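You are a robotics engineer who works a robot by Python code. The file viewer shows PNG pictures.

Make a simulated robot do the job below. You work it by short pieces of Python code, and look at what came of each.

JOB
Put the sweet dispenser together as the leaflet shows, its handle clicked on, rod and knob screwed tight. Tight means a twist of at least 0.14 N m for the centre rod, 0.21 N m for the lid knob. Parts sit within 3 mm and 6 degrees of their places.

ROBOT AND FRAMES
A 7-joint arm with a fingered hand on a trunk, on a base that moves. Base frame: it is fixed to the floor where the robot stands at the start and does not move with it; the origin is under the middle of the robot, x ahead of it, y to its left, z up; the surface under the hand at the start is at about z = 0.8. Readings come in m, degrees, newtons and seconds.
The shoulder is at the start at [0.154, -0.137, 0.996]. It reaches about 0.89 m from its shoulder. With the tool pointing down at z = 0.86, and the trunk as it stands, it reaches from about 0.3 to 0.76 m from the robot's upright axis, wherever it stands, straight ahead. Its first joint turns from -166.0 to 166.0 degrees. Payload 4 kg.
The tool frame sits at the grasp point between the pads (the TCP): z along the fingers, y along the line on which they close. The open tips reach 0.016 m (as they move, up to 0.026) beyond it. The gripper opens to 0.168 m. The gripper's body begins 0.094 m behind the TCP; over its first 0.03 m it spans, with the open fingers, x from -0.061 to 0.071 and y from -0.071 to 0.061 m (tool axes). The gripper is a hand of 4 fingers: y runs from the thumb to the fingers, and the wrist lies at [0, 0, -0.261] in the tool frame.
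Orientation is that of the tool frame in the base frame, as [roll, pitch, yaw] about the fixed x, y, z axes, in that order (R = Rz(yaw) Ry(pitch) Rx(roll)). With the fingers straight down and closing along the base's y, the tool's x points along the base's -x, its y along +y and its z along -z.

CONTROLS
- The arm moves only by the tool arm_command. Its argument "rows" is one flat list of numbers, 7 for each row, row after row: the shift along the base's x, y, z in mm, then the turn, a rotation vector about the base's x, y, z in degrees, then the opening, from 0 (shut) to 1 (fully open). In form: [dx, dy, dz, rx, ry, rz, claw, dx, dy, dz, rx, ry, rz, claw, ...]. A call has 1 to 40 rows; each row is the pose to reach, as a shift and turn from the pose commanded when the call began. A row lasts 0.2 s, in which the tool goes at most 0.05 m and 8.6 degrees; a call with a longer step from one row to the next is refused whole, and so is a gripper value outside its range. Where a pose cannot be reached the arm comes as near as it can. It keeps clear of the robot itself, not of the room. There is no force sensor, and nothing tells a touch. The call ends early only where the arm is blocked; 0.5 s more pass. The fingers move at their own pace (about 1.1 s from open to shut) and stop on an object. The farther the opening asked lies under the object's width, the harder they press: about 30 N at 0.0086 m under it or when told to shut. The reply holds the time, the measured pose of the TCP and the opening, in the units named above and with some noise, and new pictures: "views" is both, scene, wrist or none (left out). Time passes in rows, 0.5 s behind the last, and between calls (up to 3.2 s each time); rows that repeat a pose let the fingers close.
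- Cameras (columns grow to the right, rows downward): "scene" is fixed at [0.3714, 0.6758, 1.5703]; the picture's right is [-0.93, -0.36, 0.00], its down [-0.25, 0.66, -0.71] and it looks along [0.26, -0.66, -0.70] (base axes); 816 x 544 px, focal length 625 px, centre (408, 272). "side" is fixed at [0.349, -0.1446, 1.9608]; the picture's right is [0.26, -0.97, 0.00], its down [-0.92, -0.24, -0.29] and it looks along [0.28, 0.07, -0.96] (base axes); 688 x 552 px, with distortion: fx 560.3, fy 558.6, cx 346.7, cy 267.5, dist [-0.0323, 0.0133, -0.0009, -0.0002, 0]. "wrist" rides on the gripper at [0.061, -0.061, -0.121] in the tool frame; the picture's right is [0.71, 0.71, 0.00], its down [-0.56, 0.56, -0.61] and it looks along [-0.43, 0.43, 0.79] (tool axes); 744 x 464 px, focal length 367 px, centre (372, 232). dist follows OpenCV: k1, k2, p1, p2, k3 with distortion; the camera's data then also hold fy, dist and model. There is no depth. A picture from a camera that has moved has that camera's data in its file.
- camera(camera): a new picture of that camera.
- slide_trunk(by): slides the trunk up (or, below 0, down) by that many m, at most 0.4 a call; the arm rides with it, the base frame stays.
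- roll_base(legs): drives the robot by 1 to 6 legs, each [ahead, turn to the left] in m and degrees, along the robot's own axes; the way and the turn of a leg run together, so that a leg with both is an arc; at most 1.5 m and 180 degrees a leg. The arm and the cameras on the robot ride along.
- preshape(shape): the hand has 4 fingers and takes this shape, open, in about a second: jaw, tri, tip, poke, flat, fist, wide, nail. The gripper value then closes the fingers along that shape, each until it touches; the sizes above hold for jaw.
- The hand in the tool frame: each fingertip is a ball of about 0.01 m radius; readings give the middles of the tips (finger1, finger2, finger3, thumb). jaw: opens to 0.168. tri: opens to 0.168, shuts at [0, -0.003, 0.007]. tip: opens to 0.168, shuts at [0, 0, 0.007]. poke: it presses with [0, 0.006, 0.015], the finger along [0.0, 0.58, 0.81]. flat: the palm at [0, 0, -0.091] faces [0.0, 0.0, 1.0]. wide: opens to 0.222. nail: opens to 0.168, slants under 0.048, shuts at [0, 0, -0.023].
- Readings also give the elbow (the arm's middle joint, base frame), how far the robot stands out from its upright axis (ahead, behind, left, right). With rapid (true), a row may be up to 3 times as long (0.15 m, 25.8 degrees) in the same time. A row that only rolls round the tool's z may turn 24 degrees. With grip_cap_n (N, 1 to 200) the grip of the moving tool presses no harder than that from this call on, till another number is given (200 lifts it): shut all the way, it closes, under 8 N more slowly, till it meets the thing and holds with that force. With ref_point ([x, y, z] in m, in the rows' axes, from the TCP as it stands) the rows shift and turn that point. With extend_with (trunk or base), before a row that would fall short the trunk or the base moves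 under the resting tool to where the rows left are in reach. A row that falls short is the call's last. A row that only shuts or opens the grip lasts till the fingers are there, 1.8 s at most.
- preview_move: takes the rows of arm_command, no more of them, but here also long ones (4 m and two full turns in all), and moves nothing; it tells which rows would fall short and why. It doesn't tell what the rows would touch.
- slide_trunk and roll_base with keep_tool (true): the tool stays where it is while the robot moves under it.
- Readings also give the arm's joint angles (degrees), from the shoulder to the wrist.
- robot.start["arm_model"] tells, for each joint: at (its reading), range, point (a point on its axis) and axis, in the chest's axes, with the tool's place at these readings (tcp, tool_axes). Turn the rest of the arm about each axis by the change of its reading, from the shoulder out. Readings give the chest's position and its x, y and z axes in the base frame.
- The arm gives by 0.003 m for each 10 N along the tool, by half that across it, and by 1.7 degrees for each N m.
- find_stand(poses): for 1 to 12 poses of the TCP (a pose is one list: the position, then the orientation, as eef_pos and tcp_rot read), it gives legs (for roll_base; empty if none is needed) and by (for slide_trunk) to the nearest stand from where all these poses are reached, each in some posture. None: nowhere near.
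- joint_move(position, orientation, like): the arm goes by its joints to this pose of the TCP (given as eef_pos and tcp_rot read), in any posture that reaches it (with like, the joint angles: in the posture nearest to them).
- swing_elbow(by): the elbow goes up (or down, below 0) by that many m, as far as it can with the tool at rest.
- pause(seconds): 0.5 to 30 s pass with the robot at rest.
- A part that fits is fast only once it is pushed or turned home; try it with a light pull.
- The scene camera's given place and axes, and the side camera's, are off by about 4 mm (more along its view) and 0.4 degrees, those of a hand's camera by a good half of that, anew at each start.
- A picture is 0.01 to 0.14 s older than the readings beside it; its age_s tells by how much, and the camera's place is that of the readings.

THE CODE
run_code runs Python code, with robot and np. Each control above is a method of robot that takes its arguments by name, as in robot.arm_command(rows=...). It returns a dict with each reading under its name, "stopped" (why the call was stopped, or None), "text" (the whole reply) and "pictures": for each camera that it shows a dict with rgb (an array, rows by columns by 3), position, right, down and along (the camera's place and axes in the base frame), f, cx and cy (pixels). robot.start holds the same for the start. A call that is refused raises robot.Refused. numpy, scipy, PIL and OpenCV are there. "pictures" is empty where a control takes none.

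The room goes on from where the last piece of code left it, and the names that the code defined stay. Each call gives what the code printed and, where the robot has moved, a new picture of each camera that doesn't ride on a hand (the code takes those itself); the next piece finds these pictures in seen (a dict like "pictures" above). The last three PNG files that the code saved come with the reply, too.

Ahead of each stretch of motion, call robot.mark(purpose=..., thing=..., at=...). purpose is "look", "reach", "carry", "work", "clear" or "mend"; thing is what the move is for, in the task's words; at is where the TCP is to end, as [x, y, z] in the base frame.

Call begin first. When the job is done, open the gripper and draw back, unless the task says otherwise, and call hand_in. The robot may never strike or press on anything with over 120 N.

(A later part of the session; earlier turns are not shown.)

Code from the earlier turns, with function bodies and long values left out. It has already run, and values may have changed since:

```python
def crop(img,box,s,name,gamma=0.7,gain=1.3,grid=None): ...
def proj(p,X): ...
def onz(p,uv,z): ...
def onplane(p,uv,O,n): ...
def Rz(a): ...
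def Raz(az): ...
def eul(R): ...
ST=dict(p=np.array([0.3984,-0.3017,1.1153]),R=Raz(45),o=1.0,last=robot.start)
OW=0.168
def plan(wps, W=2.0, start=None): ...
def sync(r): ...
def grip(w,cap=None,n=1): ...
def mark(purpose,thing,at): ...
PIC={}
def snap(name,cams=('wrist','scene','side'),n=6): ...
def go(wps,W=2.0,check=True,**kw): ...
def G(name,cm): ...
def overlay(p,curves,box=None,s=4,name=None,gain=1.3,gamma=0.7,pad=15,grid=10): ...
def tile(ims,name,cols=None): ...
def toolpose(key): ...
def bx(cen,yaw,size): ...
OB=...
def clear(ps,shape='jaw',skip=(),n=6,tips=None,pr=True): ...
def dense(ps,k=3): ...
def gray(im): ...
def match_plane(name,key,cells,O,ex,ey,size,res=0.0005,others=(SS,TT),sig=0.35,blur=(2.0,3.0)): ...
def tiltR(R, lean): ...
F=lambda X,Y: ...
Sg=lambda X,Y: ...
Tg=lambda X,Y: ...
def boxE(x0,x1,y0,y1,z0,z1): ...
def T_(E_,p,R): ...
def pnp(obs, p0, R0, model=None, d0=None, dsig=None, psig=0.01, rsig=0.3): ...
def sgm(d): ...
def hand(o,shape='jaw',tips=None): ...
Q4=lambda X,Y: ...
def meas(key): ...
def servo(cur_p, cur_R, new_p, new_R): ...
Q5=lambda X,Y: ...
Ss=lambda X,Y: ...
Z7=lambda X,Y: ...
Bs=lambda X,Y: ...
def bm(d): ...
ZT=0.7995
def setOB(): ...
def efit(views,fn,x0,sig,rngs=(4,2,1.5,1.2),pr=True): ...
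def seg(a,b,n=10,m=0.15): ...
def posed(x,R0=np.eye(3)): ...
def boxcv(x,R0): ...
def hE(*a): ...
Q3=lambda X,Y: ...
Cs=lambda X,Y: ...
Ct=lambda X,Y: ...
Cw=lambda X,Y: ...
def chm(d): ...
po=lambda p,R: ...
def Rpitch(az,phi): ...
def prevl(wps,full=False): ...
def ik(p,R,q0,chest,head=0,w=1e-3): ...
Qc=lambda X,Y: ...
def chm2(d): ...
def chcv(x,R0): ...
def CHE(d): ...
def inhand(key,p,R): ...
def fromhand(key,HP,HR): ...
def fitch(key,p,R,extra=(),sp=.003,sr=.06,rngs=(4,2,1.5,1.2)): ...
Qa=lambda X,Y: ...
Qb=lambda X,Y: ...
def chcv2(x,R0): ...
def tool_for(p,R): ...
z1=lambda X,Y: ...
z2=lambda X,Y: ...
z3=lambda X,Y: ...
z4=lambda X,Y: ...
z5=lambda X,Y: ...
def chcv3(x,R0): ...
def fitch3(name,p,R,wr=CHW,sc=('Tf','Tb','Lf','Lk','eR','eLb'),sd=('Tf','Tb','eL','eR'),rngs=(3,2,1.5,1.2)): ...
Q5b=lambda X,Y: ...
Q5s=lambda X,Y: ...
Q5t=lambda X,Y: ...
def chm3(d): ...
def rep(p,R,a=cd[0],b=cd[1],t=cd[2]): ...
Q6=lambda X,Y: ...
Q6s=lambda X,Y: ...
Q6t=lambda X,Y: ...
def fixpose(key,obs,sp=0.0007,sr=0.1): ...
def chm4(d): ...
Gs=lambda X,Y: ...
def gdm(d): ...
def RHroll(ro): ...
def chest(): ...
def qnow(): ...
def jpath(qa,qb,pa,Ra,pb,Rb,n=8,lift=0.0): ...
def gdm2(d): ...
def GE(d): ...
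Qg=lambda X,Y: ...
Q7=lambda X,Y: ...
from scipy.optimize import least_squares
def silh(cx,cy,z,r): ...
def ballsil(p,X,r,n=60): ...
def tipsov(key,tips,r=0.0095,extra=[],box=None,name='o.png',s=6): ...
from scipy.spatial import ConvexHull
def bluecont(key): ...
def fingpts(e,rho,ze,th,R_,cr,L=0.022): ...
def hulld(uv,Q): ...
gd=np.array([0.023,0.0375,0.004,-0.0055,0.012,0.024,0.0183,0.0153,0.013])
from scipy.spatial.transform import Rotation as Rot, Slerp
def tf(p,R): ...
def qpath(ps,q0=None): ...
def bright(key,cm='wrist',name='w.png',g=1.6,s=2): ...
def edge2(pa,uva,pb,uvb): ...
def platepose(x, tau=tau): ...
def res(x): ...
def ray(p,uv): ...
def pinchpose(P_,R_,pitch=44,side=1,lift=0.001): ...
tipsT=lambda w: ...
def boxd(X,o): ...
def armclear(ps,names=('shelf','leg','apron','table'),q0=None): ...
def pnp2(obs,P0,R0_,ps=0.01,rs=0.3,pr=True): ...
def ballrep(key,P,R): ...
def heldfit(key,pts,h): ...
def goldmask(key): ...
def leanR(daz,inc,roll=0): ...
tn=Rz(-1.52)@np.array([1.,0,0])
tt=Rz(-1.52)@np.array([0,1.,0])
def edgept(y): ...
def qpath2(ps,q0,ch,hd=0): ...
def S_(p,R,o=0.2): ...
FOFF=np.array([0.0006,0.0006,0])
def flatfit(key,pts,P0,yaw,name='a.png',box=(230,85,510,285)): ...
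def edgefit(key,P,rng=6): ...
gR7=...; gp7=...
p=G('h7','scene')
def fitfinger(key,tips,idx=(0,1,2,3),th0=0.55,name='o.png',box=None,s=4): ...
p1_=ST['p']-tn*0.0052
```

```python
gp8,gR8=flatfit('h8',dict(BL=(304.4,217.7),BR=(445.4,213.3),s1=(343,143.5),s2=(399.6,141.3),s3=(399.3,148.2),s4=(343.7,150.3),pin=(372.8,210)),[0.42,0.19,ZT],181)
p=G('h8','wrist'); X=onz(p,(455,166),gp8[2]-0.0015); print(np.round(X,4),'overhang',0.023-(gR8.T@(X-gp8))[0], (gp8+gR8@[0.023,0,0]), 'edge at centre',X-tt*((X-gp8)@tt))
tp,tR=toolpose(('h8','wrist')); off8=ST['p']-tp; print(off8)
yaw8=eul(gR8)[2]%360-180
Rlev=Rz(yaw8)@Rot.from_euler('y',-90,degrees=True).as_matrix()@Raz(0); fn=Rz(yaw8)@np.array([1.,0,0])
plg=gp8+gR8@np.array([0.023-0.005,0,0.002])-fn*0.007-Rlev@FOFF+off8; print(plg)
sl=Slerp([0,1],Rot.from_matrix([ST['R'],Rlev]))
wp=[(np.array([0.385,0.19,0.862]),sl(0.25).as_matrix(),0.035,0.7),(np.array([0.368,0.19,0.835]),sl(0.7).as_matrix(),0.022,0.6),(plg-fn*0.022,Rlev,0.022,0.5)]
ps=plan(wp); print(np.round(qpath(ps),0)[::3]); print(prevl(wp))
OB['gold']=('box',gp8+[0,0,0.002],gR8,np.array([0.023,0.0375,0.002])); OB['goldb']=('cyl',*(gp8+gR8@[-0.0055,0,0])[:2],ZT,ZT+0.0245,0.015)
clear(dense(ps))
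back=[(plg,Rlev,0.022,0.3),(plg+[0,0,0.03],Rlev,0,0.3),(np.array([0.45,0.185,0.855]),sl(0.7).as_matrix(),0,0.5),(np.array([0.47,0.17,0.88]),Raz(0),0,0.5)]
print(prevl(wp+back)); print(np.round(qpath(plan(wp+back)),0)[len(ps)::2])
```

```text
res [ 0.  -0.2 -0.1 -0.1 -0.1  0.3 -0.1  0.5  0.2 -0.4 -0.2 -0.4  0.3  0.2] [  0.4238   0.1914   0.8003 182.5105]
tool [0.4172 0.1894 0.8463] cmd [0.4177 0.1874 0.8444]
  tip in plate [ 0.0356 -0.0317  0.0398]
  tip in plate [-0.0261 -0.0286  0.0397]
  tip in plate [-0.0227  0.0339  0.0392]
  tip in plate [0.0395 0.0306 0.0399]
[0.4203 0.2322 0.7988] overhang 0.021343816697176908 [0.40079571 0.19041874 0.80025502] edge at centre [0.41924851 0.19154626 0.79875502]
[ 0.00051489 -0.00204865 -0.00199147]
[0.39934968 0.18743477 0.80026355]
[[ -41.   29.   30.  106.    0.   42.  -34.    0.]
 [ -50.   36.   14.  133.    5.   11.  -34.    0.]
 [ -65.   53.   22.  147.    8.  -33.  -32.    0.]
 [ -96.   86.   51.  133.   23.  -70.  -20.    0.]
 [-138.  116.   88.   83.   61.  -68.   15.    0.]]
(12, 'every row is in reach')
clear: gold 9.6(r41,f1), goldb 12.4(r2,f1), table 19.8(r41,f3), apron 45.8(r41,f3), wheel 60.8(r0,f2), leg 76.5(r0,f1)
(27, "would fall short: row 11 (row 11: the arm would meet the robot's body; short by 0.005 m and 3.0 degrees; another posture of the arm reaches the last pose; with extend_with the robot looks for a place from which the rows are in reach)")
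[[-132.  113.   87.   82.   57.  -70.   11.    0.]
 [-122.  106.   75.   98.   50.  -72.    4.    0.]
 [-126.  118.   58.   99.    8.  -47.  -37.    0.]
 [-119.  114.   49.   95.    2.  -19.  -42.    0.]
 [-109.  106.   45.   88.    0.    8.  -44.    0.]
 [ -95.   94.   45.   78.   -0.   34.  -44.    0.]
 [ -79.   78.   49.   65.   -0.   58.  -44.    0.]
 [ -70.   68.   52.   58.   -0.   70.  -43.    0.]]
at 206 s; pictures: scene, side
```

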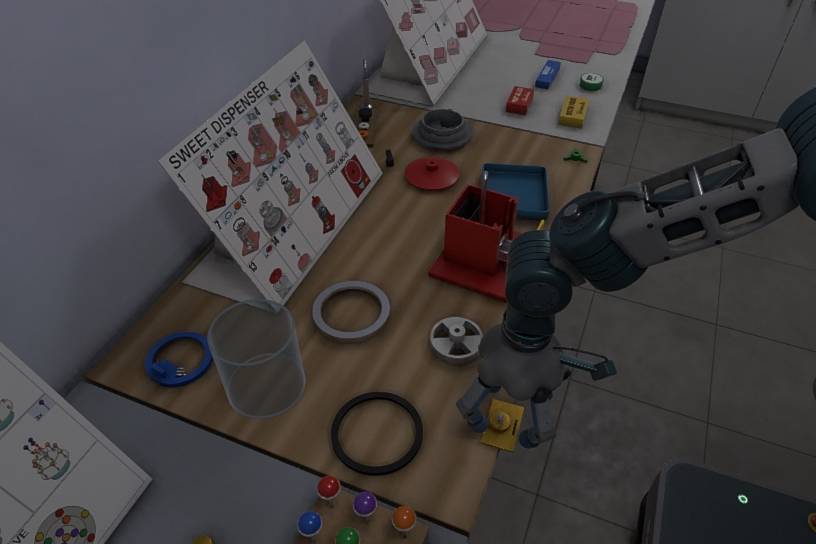

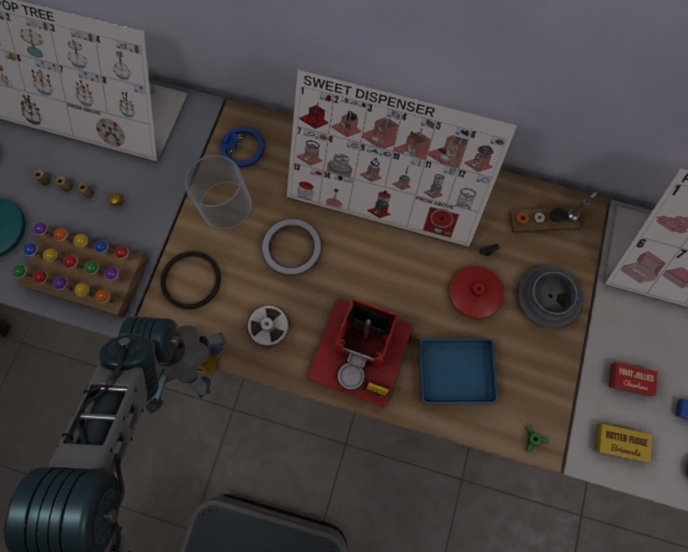

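```python
mark('mend','coin plate (grip its overhanging edge)',list(np.round(plg,4)))
r=robot.roll_base(legs=[[-0.10,0]]); sync(r); ST['o']=0.069/OW; print(r['eef_pos'],r['chest position'],r['robot x, y, heading'],r['stopped'],r['clock'])
ch,hd=chest()
sl=Slerp([0,1],Rot.from_matrix([ST['R'],Rlev]))
wp=[(np.array([0.345,0.189,0.835]),sl(0.55).as_matrix(),0.025,0.7),(plg-fn*0.03+[0,0,0.004],sl(0.93).as_matrix(),0.022,0.6),(plg-fn*0.022,Rlev,0.022,0.4)]
ps=plan(wp); clear(dense(ps)); print(prevl(wp))
back=[(plg,Rlev,0.022,0.3),(plg+[0,0,0.03],Rlev,0,0.3),(np.array([0.44,0.185,0.855]),sl(0.7).as_matrix(),0,0.5),(np.array([0.45,0.17,0.88]),Raz(0),0,0.5)]
print(prevl(wp+back)); print(np.round(qpath(plan(wp+back)),0)[::2])
```

```text
[0.3169, 0.1874, 0.8433] [-0.2594, 0.0015, 1.075] [-0.2637, 0.0032, -0.4] None 207.1
clear: gold 9.6(r41,f1), table 19.8(r41,f3), goldb 21.4(r41,f1), apron 45.8(r41,f3), leg 105.3(r41,f0), wheel 124.6(r41,f2)
(12, 'every row is in reach')
(27, 'every row is in reach')
[[-41.  29.  30. 105.   1.  42. -34.   0.]
 [-45.  33.  25. 118.   3.  21. -35.   0.]
 [-50.  37.  24. 130.   6.  -5. -34.   0.]
 [-55.  41.  30. 137.  10. -34. -30.   0.]
 [-66.  53.  48. 133.  19. -62. -23.   0.]
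 [-86.  78.  68. 111.  24. -76. -20.   0.]
 [-98.  91.  82.  89.  24. -80. -21.   0.]
 [-93.  86.  81.  90.  24. -80. -21.   0.]
 [-84.  76.  71. 103.  24. -78. -21.   0.]
 [-63.  54.  51. 120.  12. -61. -32.   0.]
 [-57.  49.  39. 118.   6. -31. -38.   0.]
 [-51.  43.  34. 109.   4.  -2. -40.   0.]
 [-45.  36.  36.  94.   3.  27. -39.   0.]
 [-36.  26.  45.  72.   2.  55. -38.   0.]
 [-30.  20.  53.  57.  -0.  70. -35.   0.]]
at 207 s; pictures: scene, side
```

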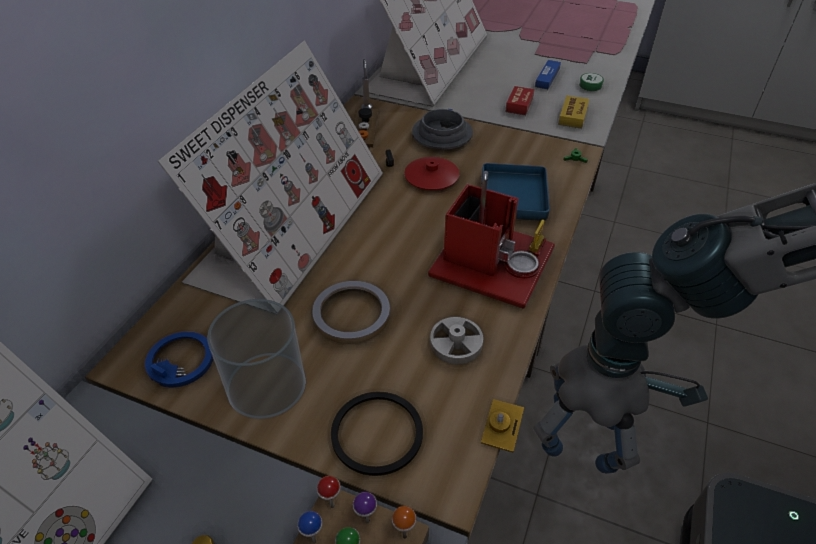

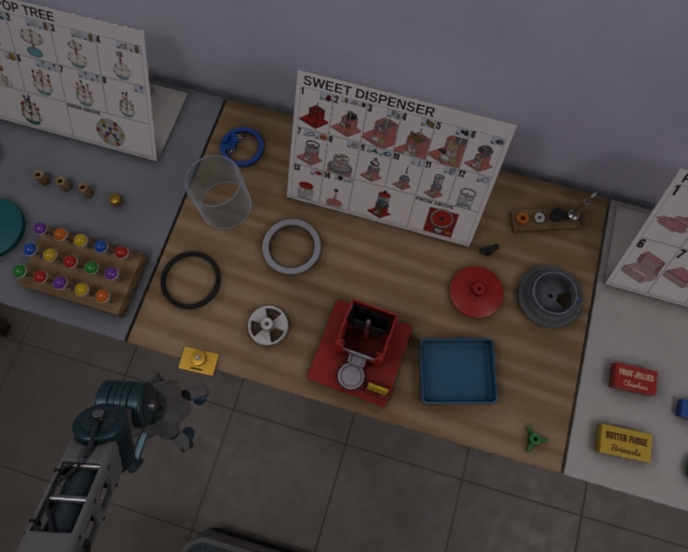

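```python
r=go(wp); print(r['fingertips'])
snap('i0'); p=G('i0','wrist'); overlay(p,T_(GE(gd),gp8,gR8),s=6,name='a.png',pad=25); bright('i0')
overlay(G('i0','scene'),T_(GE(gd),gp8,gR8),box=(475,385,585,465),s=12,name='b.png')
```

```text
t 210.4 pos [0.3764, 0.1867, 0.8012] rot [90.0, 45.1, 92.3] open 0.0221 q [-101.2, 91.5, 84.7, 85.8, 35.9, -78.3, -9.8] stopped None err mm [-1.   0.2  0.9] deg 0.23
[[0.0194, -0.0003, 0.006], [0.0, 0.0202, 0.0058], [-0.0212, 0.0, 0.0068], [-0.0006, -0.02, 0.0071]]
at 210 s; pictures: scene, side, a.png, w.png, b.png
```

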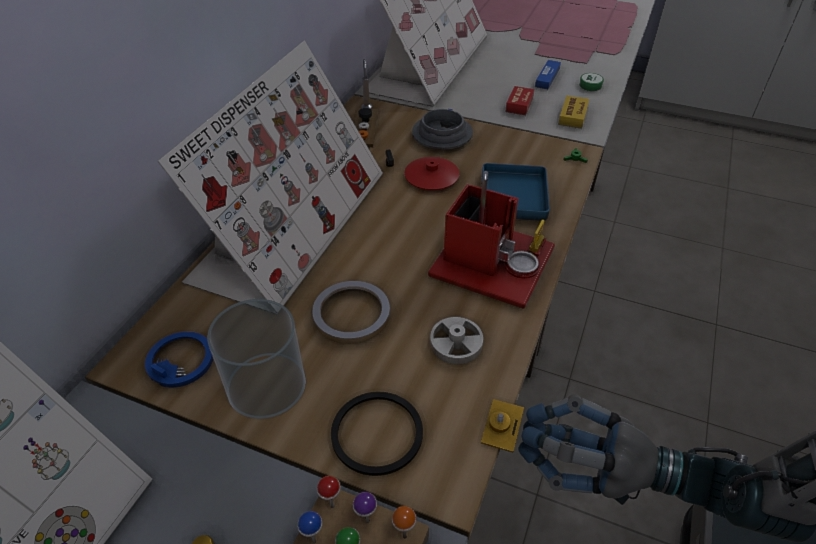

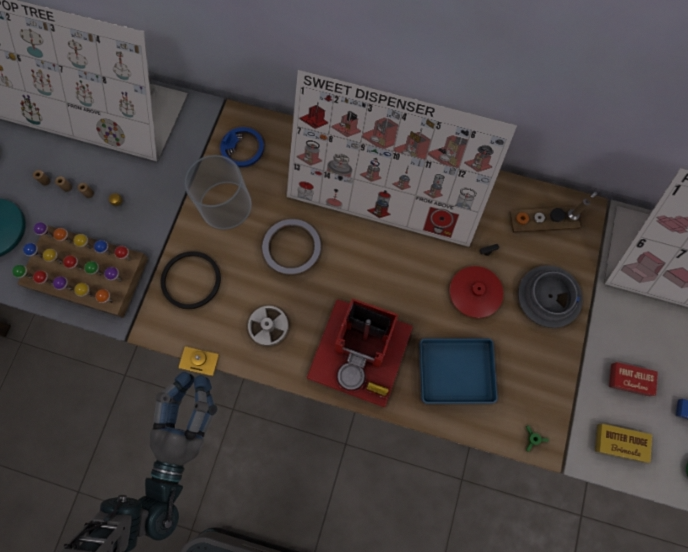

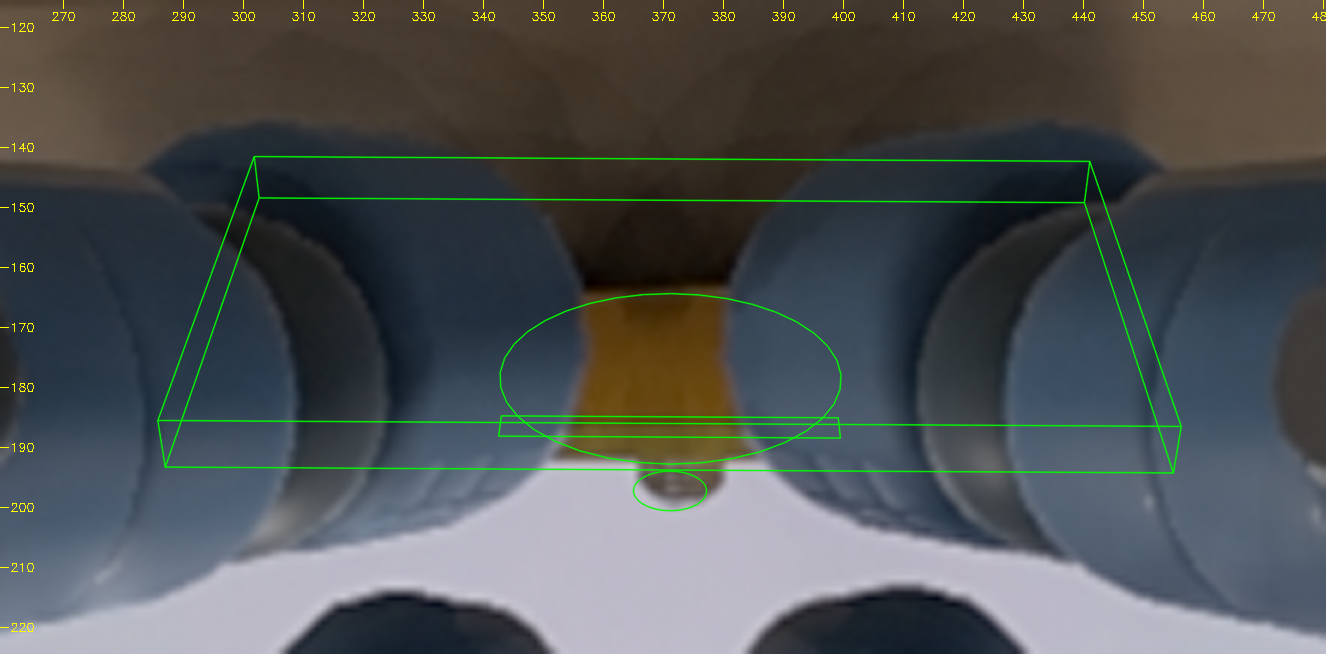

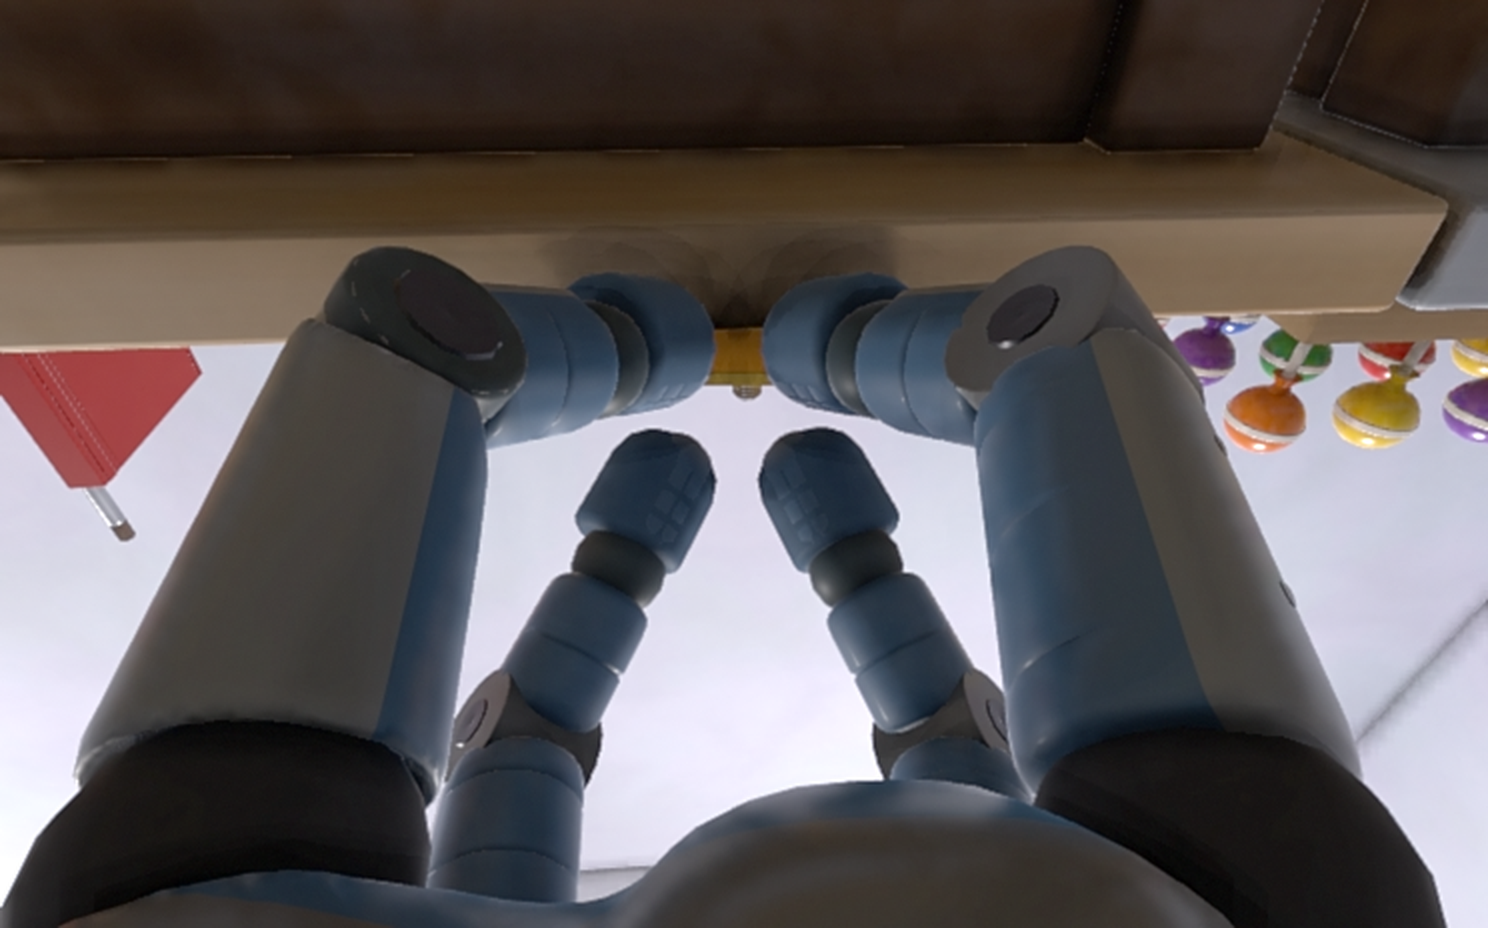

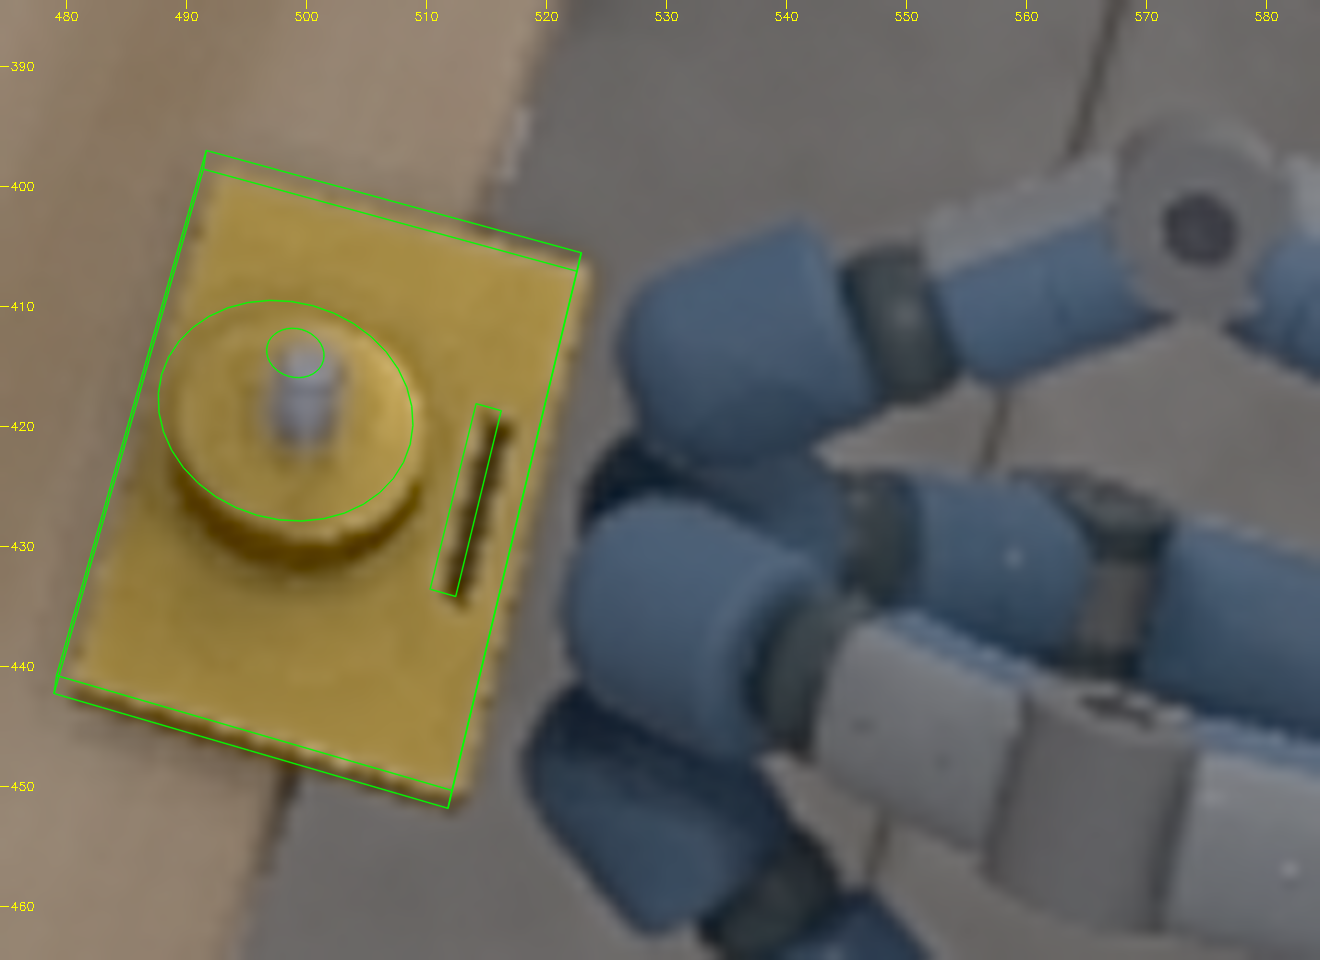

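```python
ps_=G('i0','scene'); tp,tR=toolpose(('i0','wrist')); tips=PIC['i0','wrist']['tips']; print(tp,ST['p'])
obs=[(ps_,(0.023,0.0373,0.004),(523.8,407.4)),(ps_,(0.023,-0.0373,0.004),(513.1,451)),(ps_,(-0.023,-0.0373,0.004),(480.2,441.3)),(ps_,(-0.023,0.0373,0.004),(492.6,399)),(ps_,(0.0168,0.013,0.0044),(516.2,419.5)),(ps_,(0.0168,-0.013,0.0044),(512.3,434.8))]
f=lambda x:np.concatenate([proj(o[0],(np.array([x[0],x[1],gp8[2]])+Rz(x[2])@np.array(o[1]))[None])[0]-o[2] for o in obs])
s=least_squares(f,[*gp8[:2],182.5],x_scale=[.001,.001,1]); print(s.x,np.round(s.fun,1)); gps=np.array([s.x[0],s.x[1],gp8[2]])
E4=[np.array(v,float) for v in ((1,0,0),(0,1,0),(-1,0,0),(0,-1,0))]
def fingcurves(p,tp,tR,tips,th=0.68):
    cur=[]
    for i in range(4):
        t=np.array(tips[i]); X=tp+(fingpts(E4[i],t@E4[i]-0.0035,t[2]+0.008,th,0.0118,0.010,L=0.018)+FOFF)@tR.T
        h=ConvexHull(proj(p,X)); cur.append(X[np.r_[h.vertices,h.vertices[0]]])
    return cur
overlay(ps_,T_(GE(gd),gps,Rz(s.x[2]))+fingcurves(ps_,tp,tR,tips),box=(490,395,560,470),s=16,name='b.png',grid=5)
```

```text
[0.37752906 0.18808605 0.80022082] [0.3773708  0.18647113 0.80026355]
[  0.42208354   0.19277655 182.23182467] [ 0.1 -0.5 -0.1  0.5 -0.2  0.5  0.1 -0.8  0.  -0.   0.   0.2]
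at 210 s; pictures: b.png
```

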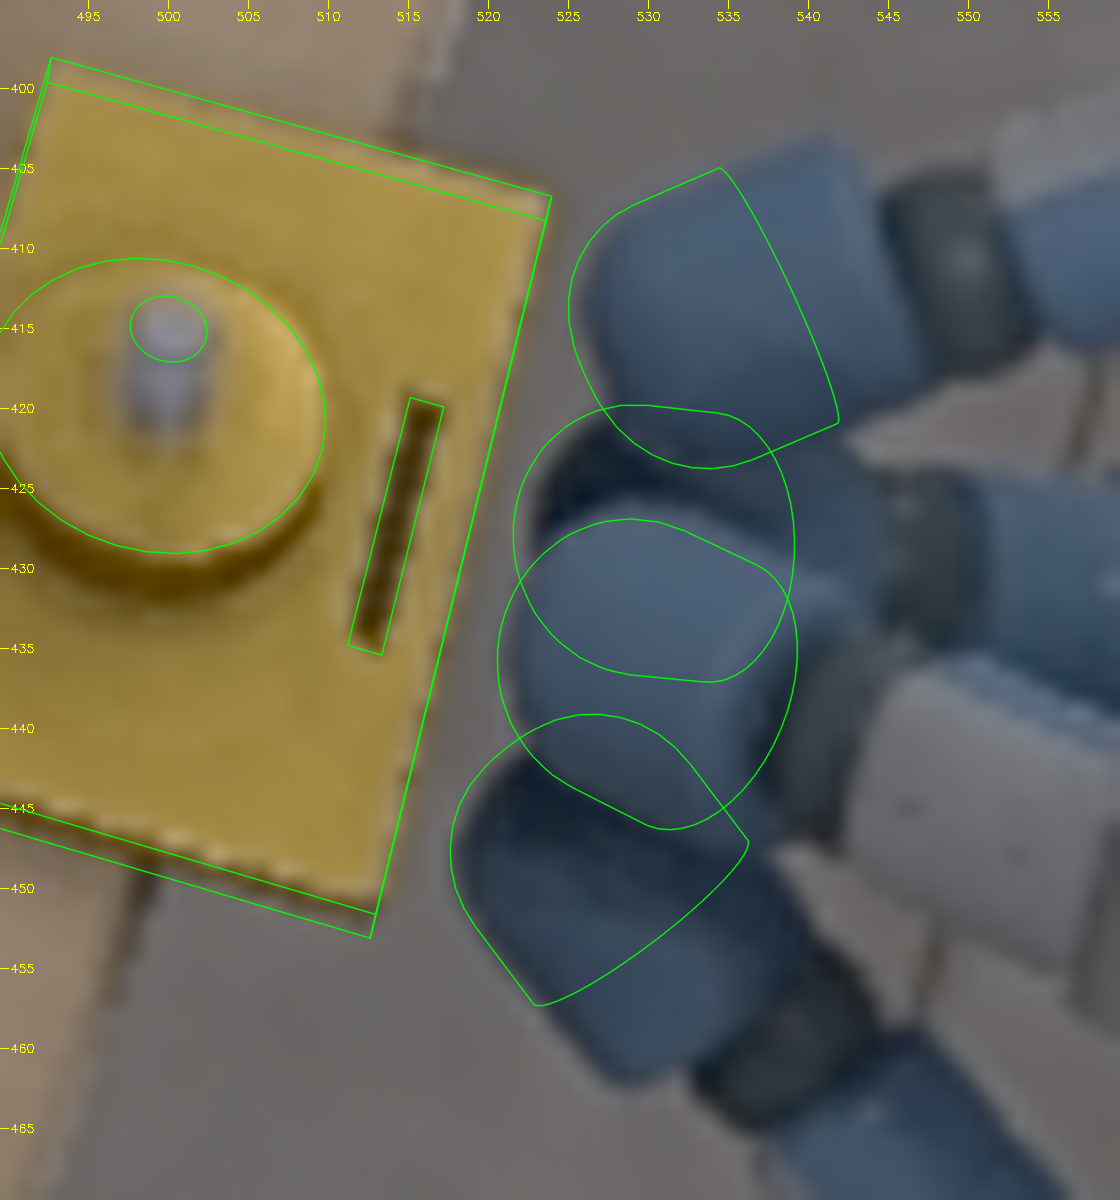

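```python
pA=ST['p']+[0,0.0018,0.0019]
pB=pA+fn*0.0219
r=go([(pA+fn*0.006,Rlev,0.022,0.08),(pB,Rlev,0.022,0.08)])
snap('i1')
r=grip(0.0,15)
snap('i2')
def sceneview(key,name):
    ps_=G(key,'scene'); return crop(PIC[key,'scene']['rgb'],(475,390,545,465),10,name,grid=5,gain=1.6)
tile([sceneview('i1','a.png'),sceneview('i2','a.png')],'a.png')
tile([crop(PIC[k,'wrist']['rgb'],(280,130,460,260),4,'b.png',grid=10,gain=1.8) for k in ('i1','i2')],'b.png')
```

```text
t 212.6 pos [0.3995, 0.1906, 0.8028] rot [90.1, 45.1, 92.3] open 0.0222 q [-94.0, 84.6, 84.0, 86.2, 34.2, -78.0, -11.5] stopped None err mm [0.3 1.4 0.6] deg 0.31
t 213.7 pos [0.4, 0.19, 0.8027] rot [90.0, 45.2, 92.4] open 0.011 q [-93.8, 84.4, 83.9, 86.2, 34.1, -78.1, -11.6] stopped None err mm [0.8 0.8 0.5] deg 0.23
tips [[0.0125, 0.0001, 0.006], [-0.0004, 0.0116, 0.005], [-0.0117, -0.0001, 0.0065], [0.0002, -0.0133, 0.0047]]
at 214 s; pictures: scene, side, a.png, b.png
```

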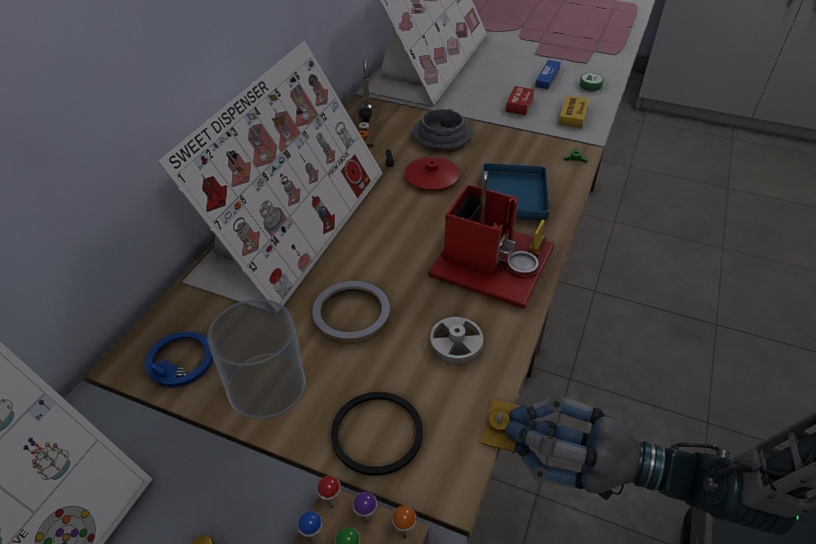

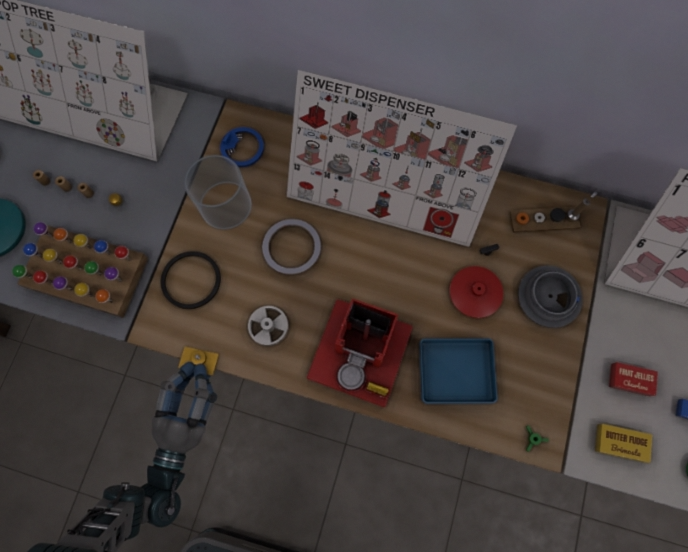

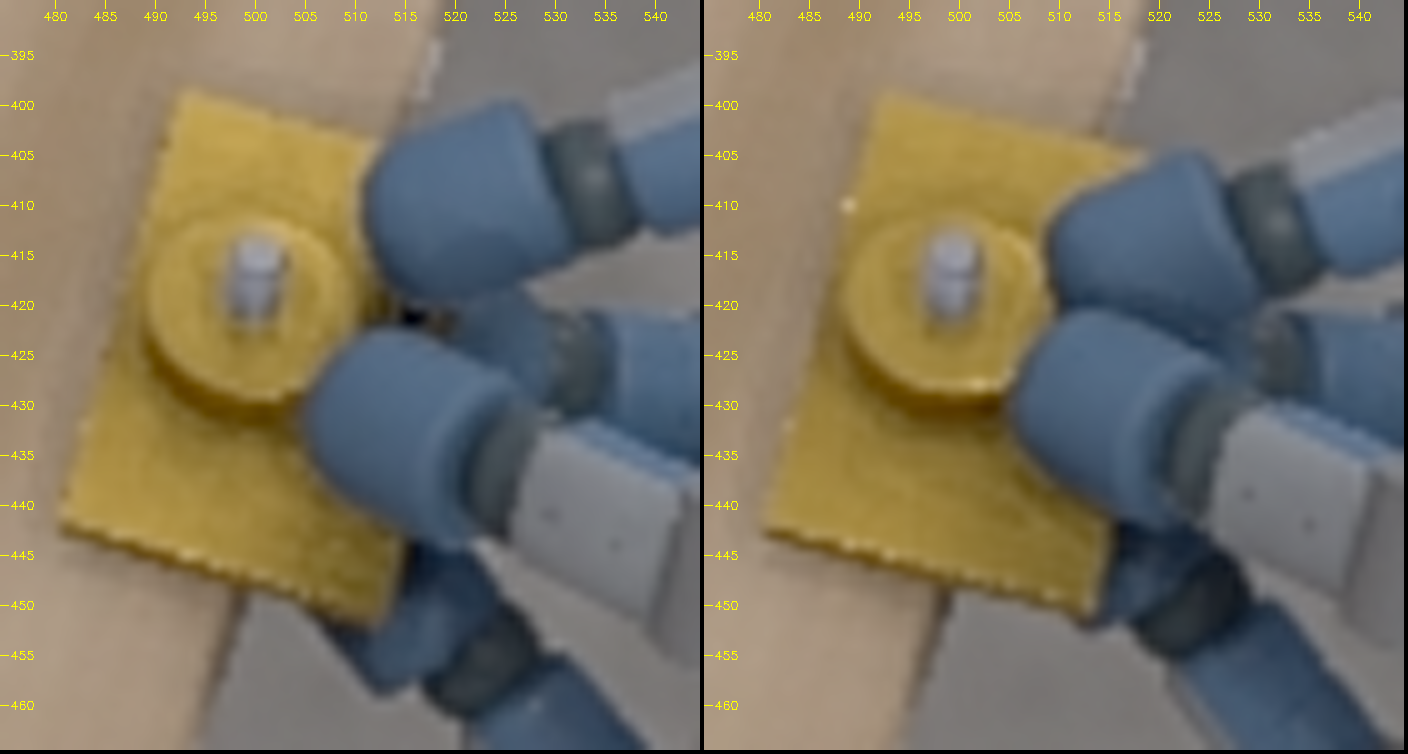

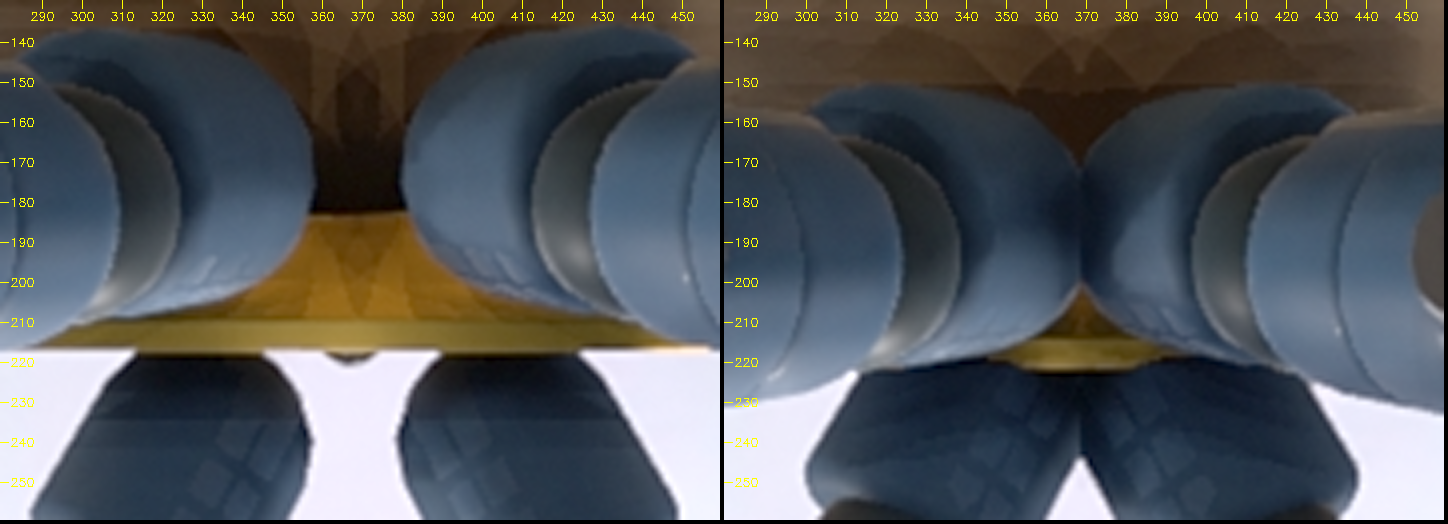

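```python
def edgedepth(key,v,u=369.4,off=0.0029):
    p=G(key,'wrist'); tp,tR=toolpose((key,'wrist')); n=tR@np.array([0.7071,-0.7071,0])
    X=onplane(p,(u,v),tp+n*off,n); return np.round(tR.T@(X-tp),4)
print(edgedepth('i2',213.5),edgedepth('i2',222,off=-0.0011))
mark('carry','coin plate',[0.514,-0.1235,0.965])
r=go([(pB-fn*0.002+[0,0,0.004],Rlev,0,0.05),(pB-fn*0.002+[0,0,0.03],Rlev,0,0.15)]); print(r['fingertips'])
snap('i3')
crop(PIC['i3','scene']['rgb'],(475,380,545,455),12,'a.png',grid=5,gain=1.6)
tile([crop(PIC[k,'wrist']['rgb'],(280,120,460,260),4,'b.png',grid=10,gain=1.8) for k in ('i2','i3')],'b.png')
```

```text
[ 0.0026 -0.0015 -0.0018] [-0.0002  0.0013 -0.0018]
t 215.9 pos [0.3969, 0.1893, 0.8324] rot [90.1, 45.0, 92.4] open 0.0115 q [-94.1, 84.6, 77.6, 92.8, 34.8, -78.3, -10.9] stopped None err mm [-0.4  0.2  0.2] deg 0.19
[[0.0114, 0.0, 0.0052], [-0.0004, 0.0116, 0.005], [-0.0117, -0.0001, 0.0065], [0.0001, -0.0118, 0.0051]]
at 216 s; pictures: scene, side, a.png, b.png
```

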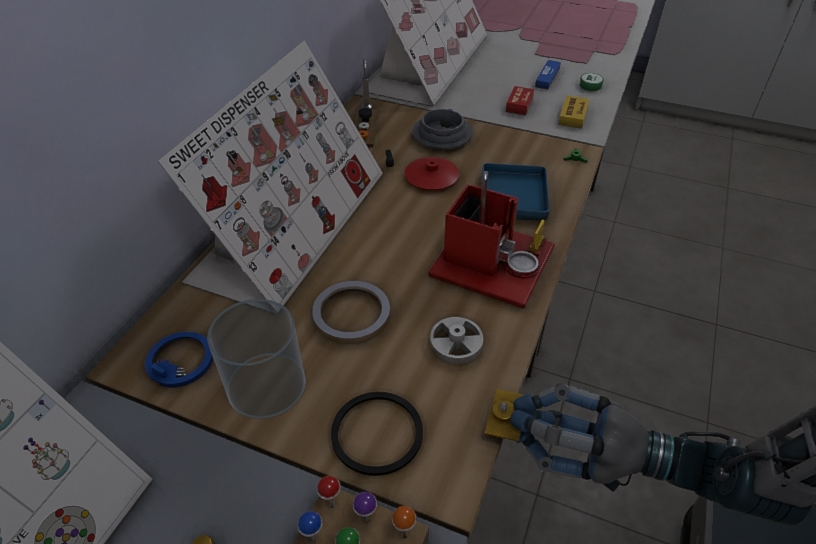

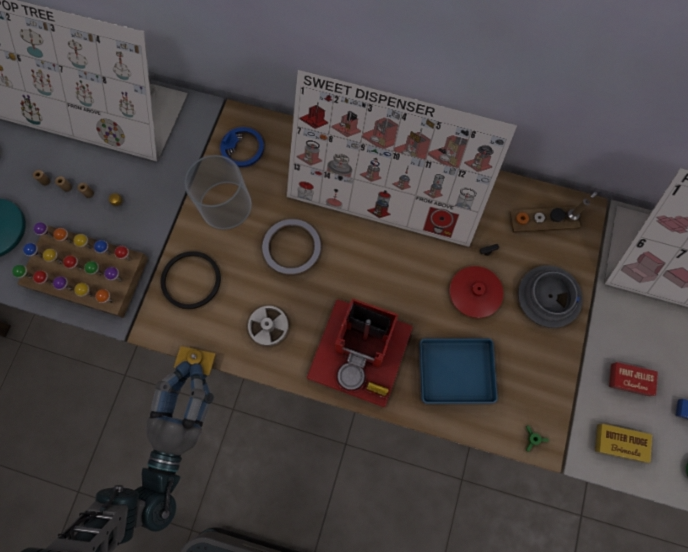

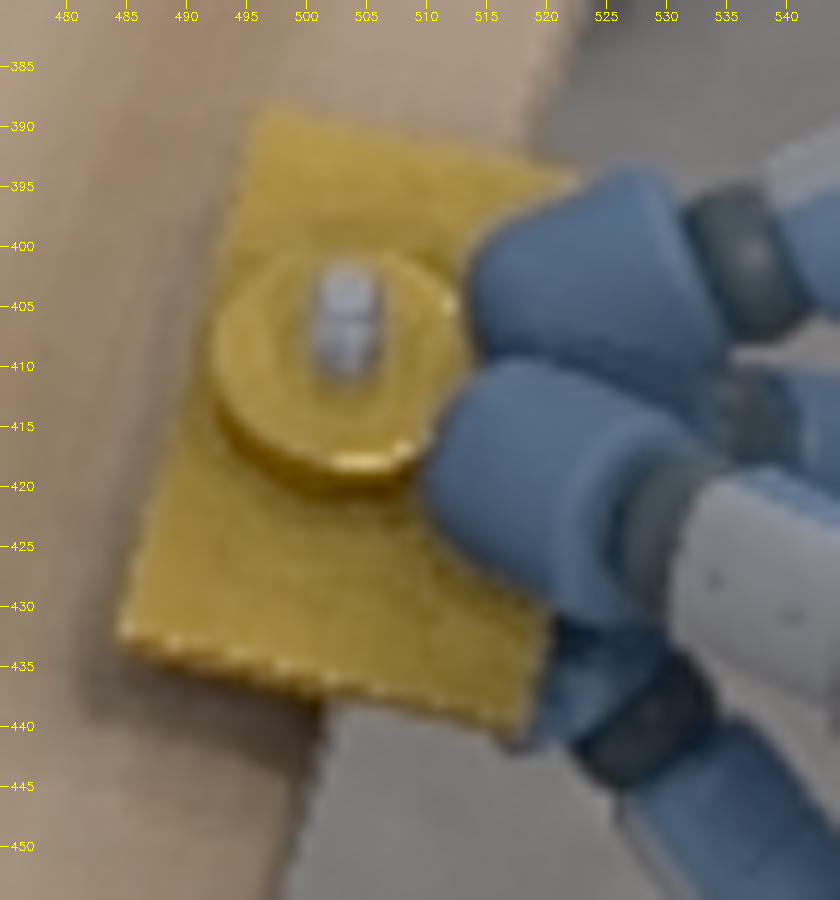

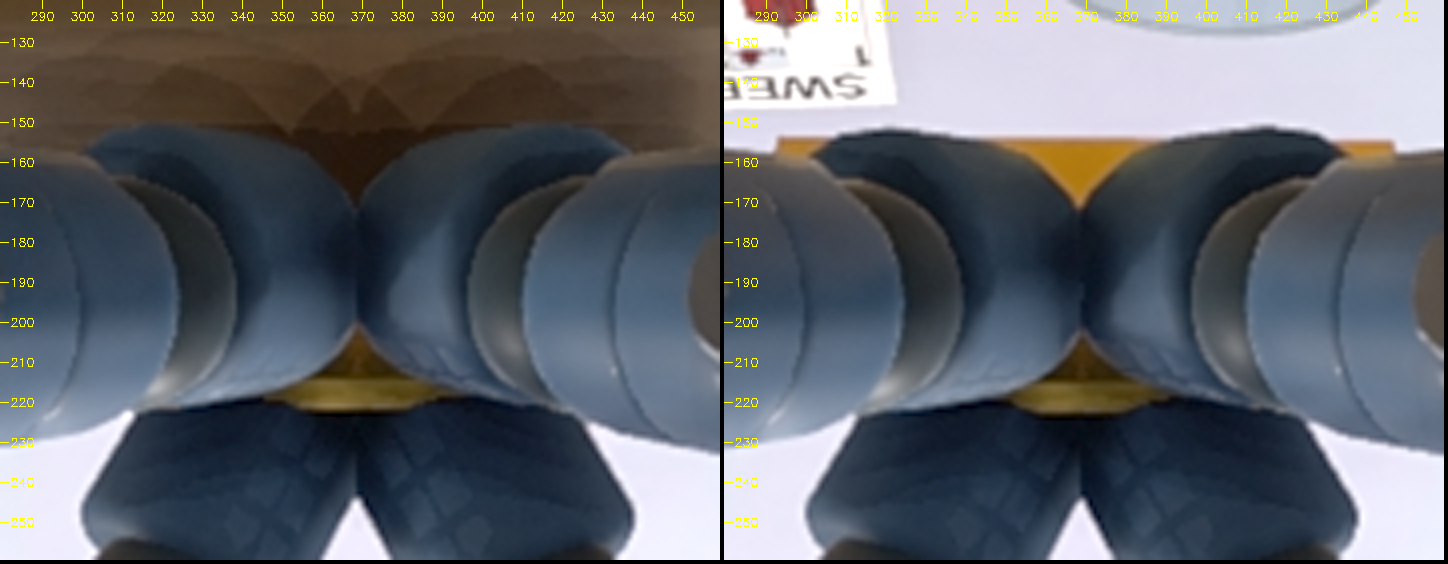

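```python
sl=Slerp([0,1],Rot.from_matrix([Rlev,Raz(0)]))
wp=[(np.array([0.405,0.188,0.842]),sl(0.08).as_matrix(),0,0.2),(np.array([0.445,0.185,0.858]),sl(0.4).as_matrix(),0,0.33),(np.array([0.455,0.17,0.868]),sl(0.9).as_matrix(),0,0.4),(np.array([0.455,0.165,0.872]),Raz(-3),0,0.25)]
ps=plan(wp); OB.pop('gold'); OB.pop('goldb'); clear(dense(ps)); pv=prevl(wp); print(pv); Q=qpath(ps); print(np.abs(np.diff(Q[:,:7],axis=0)).max(0))
if 'every' in pv[1]:
    r=go(wp); print(r['fingertips'])
    snap('i4'); bright('i4')
    tile([crop(PIC[k,'wrist']['rgb'],(280,120,460,260),4,'b.png',grid=10,gain=1.8) for k in ('i3','i4')],'b.png')
```

```text
clear: table 16.3(r0,f3), apron 50.9(r0,f3), wheel 61.0(r53,f2), leg 99.9(r18,f0), topring 179.9(r53,f2), plate 180.5(r53,f2)
(16, 'every row is in reach')
[11.  12.5  9.3 10.5  8.9 15.3  8.3]
t 220.0 pos [0.4554, 0.1646, 0.8733] rot [-179.8, 0.3, 132.1] open 0.0114 q [-23.1, 11.2, 53.2, 57.7, 0.7, 69.1, -31.2] stopped None err mm [ 0.4 -0.4  1.3] deg 0.37
[[0.0114, 0.0, 0.0052], [-0.0004, 0.0116, 0.005], [-0.0117, -0.0001, 0.0065], [0.0004, -0.0127, 0.0044]]
at 220 s; pictures: scene, side, w.png, b.png
```

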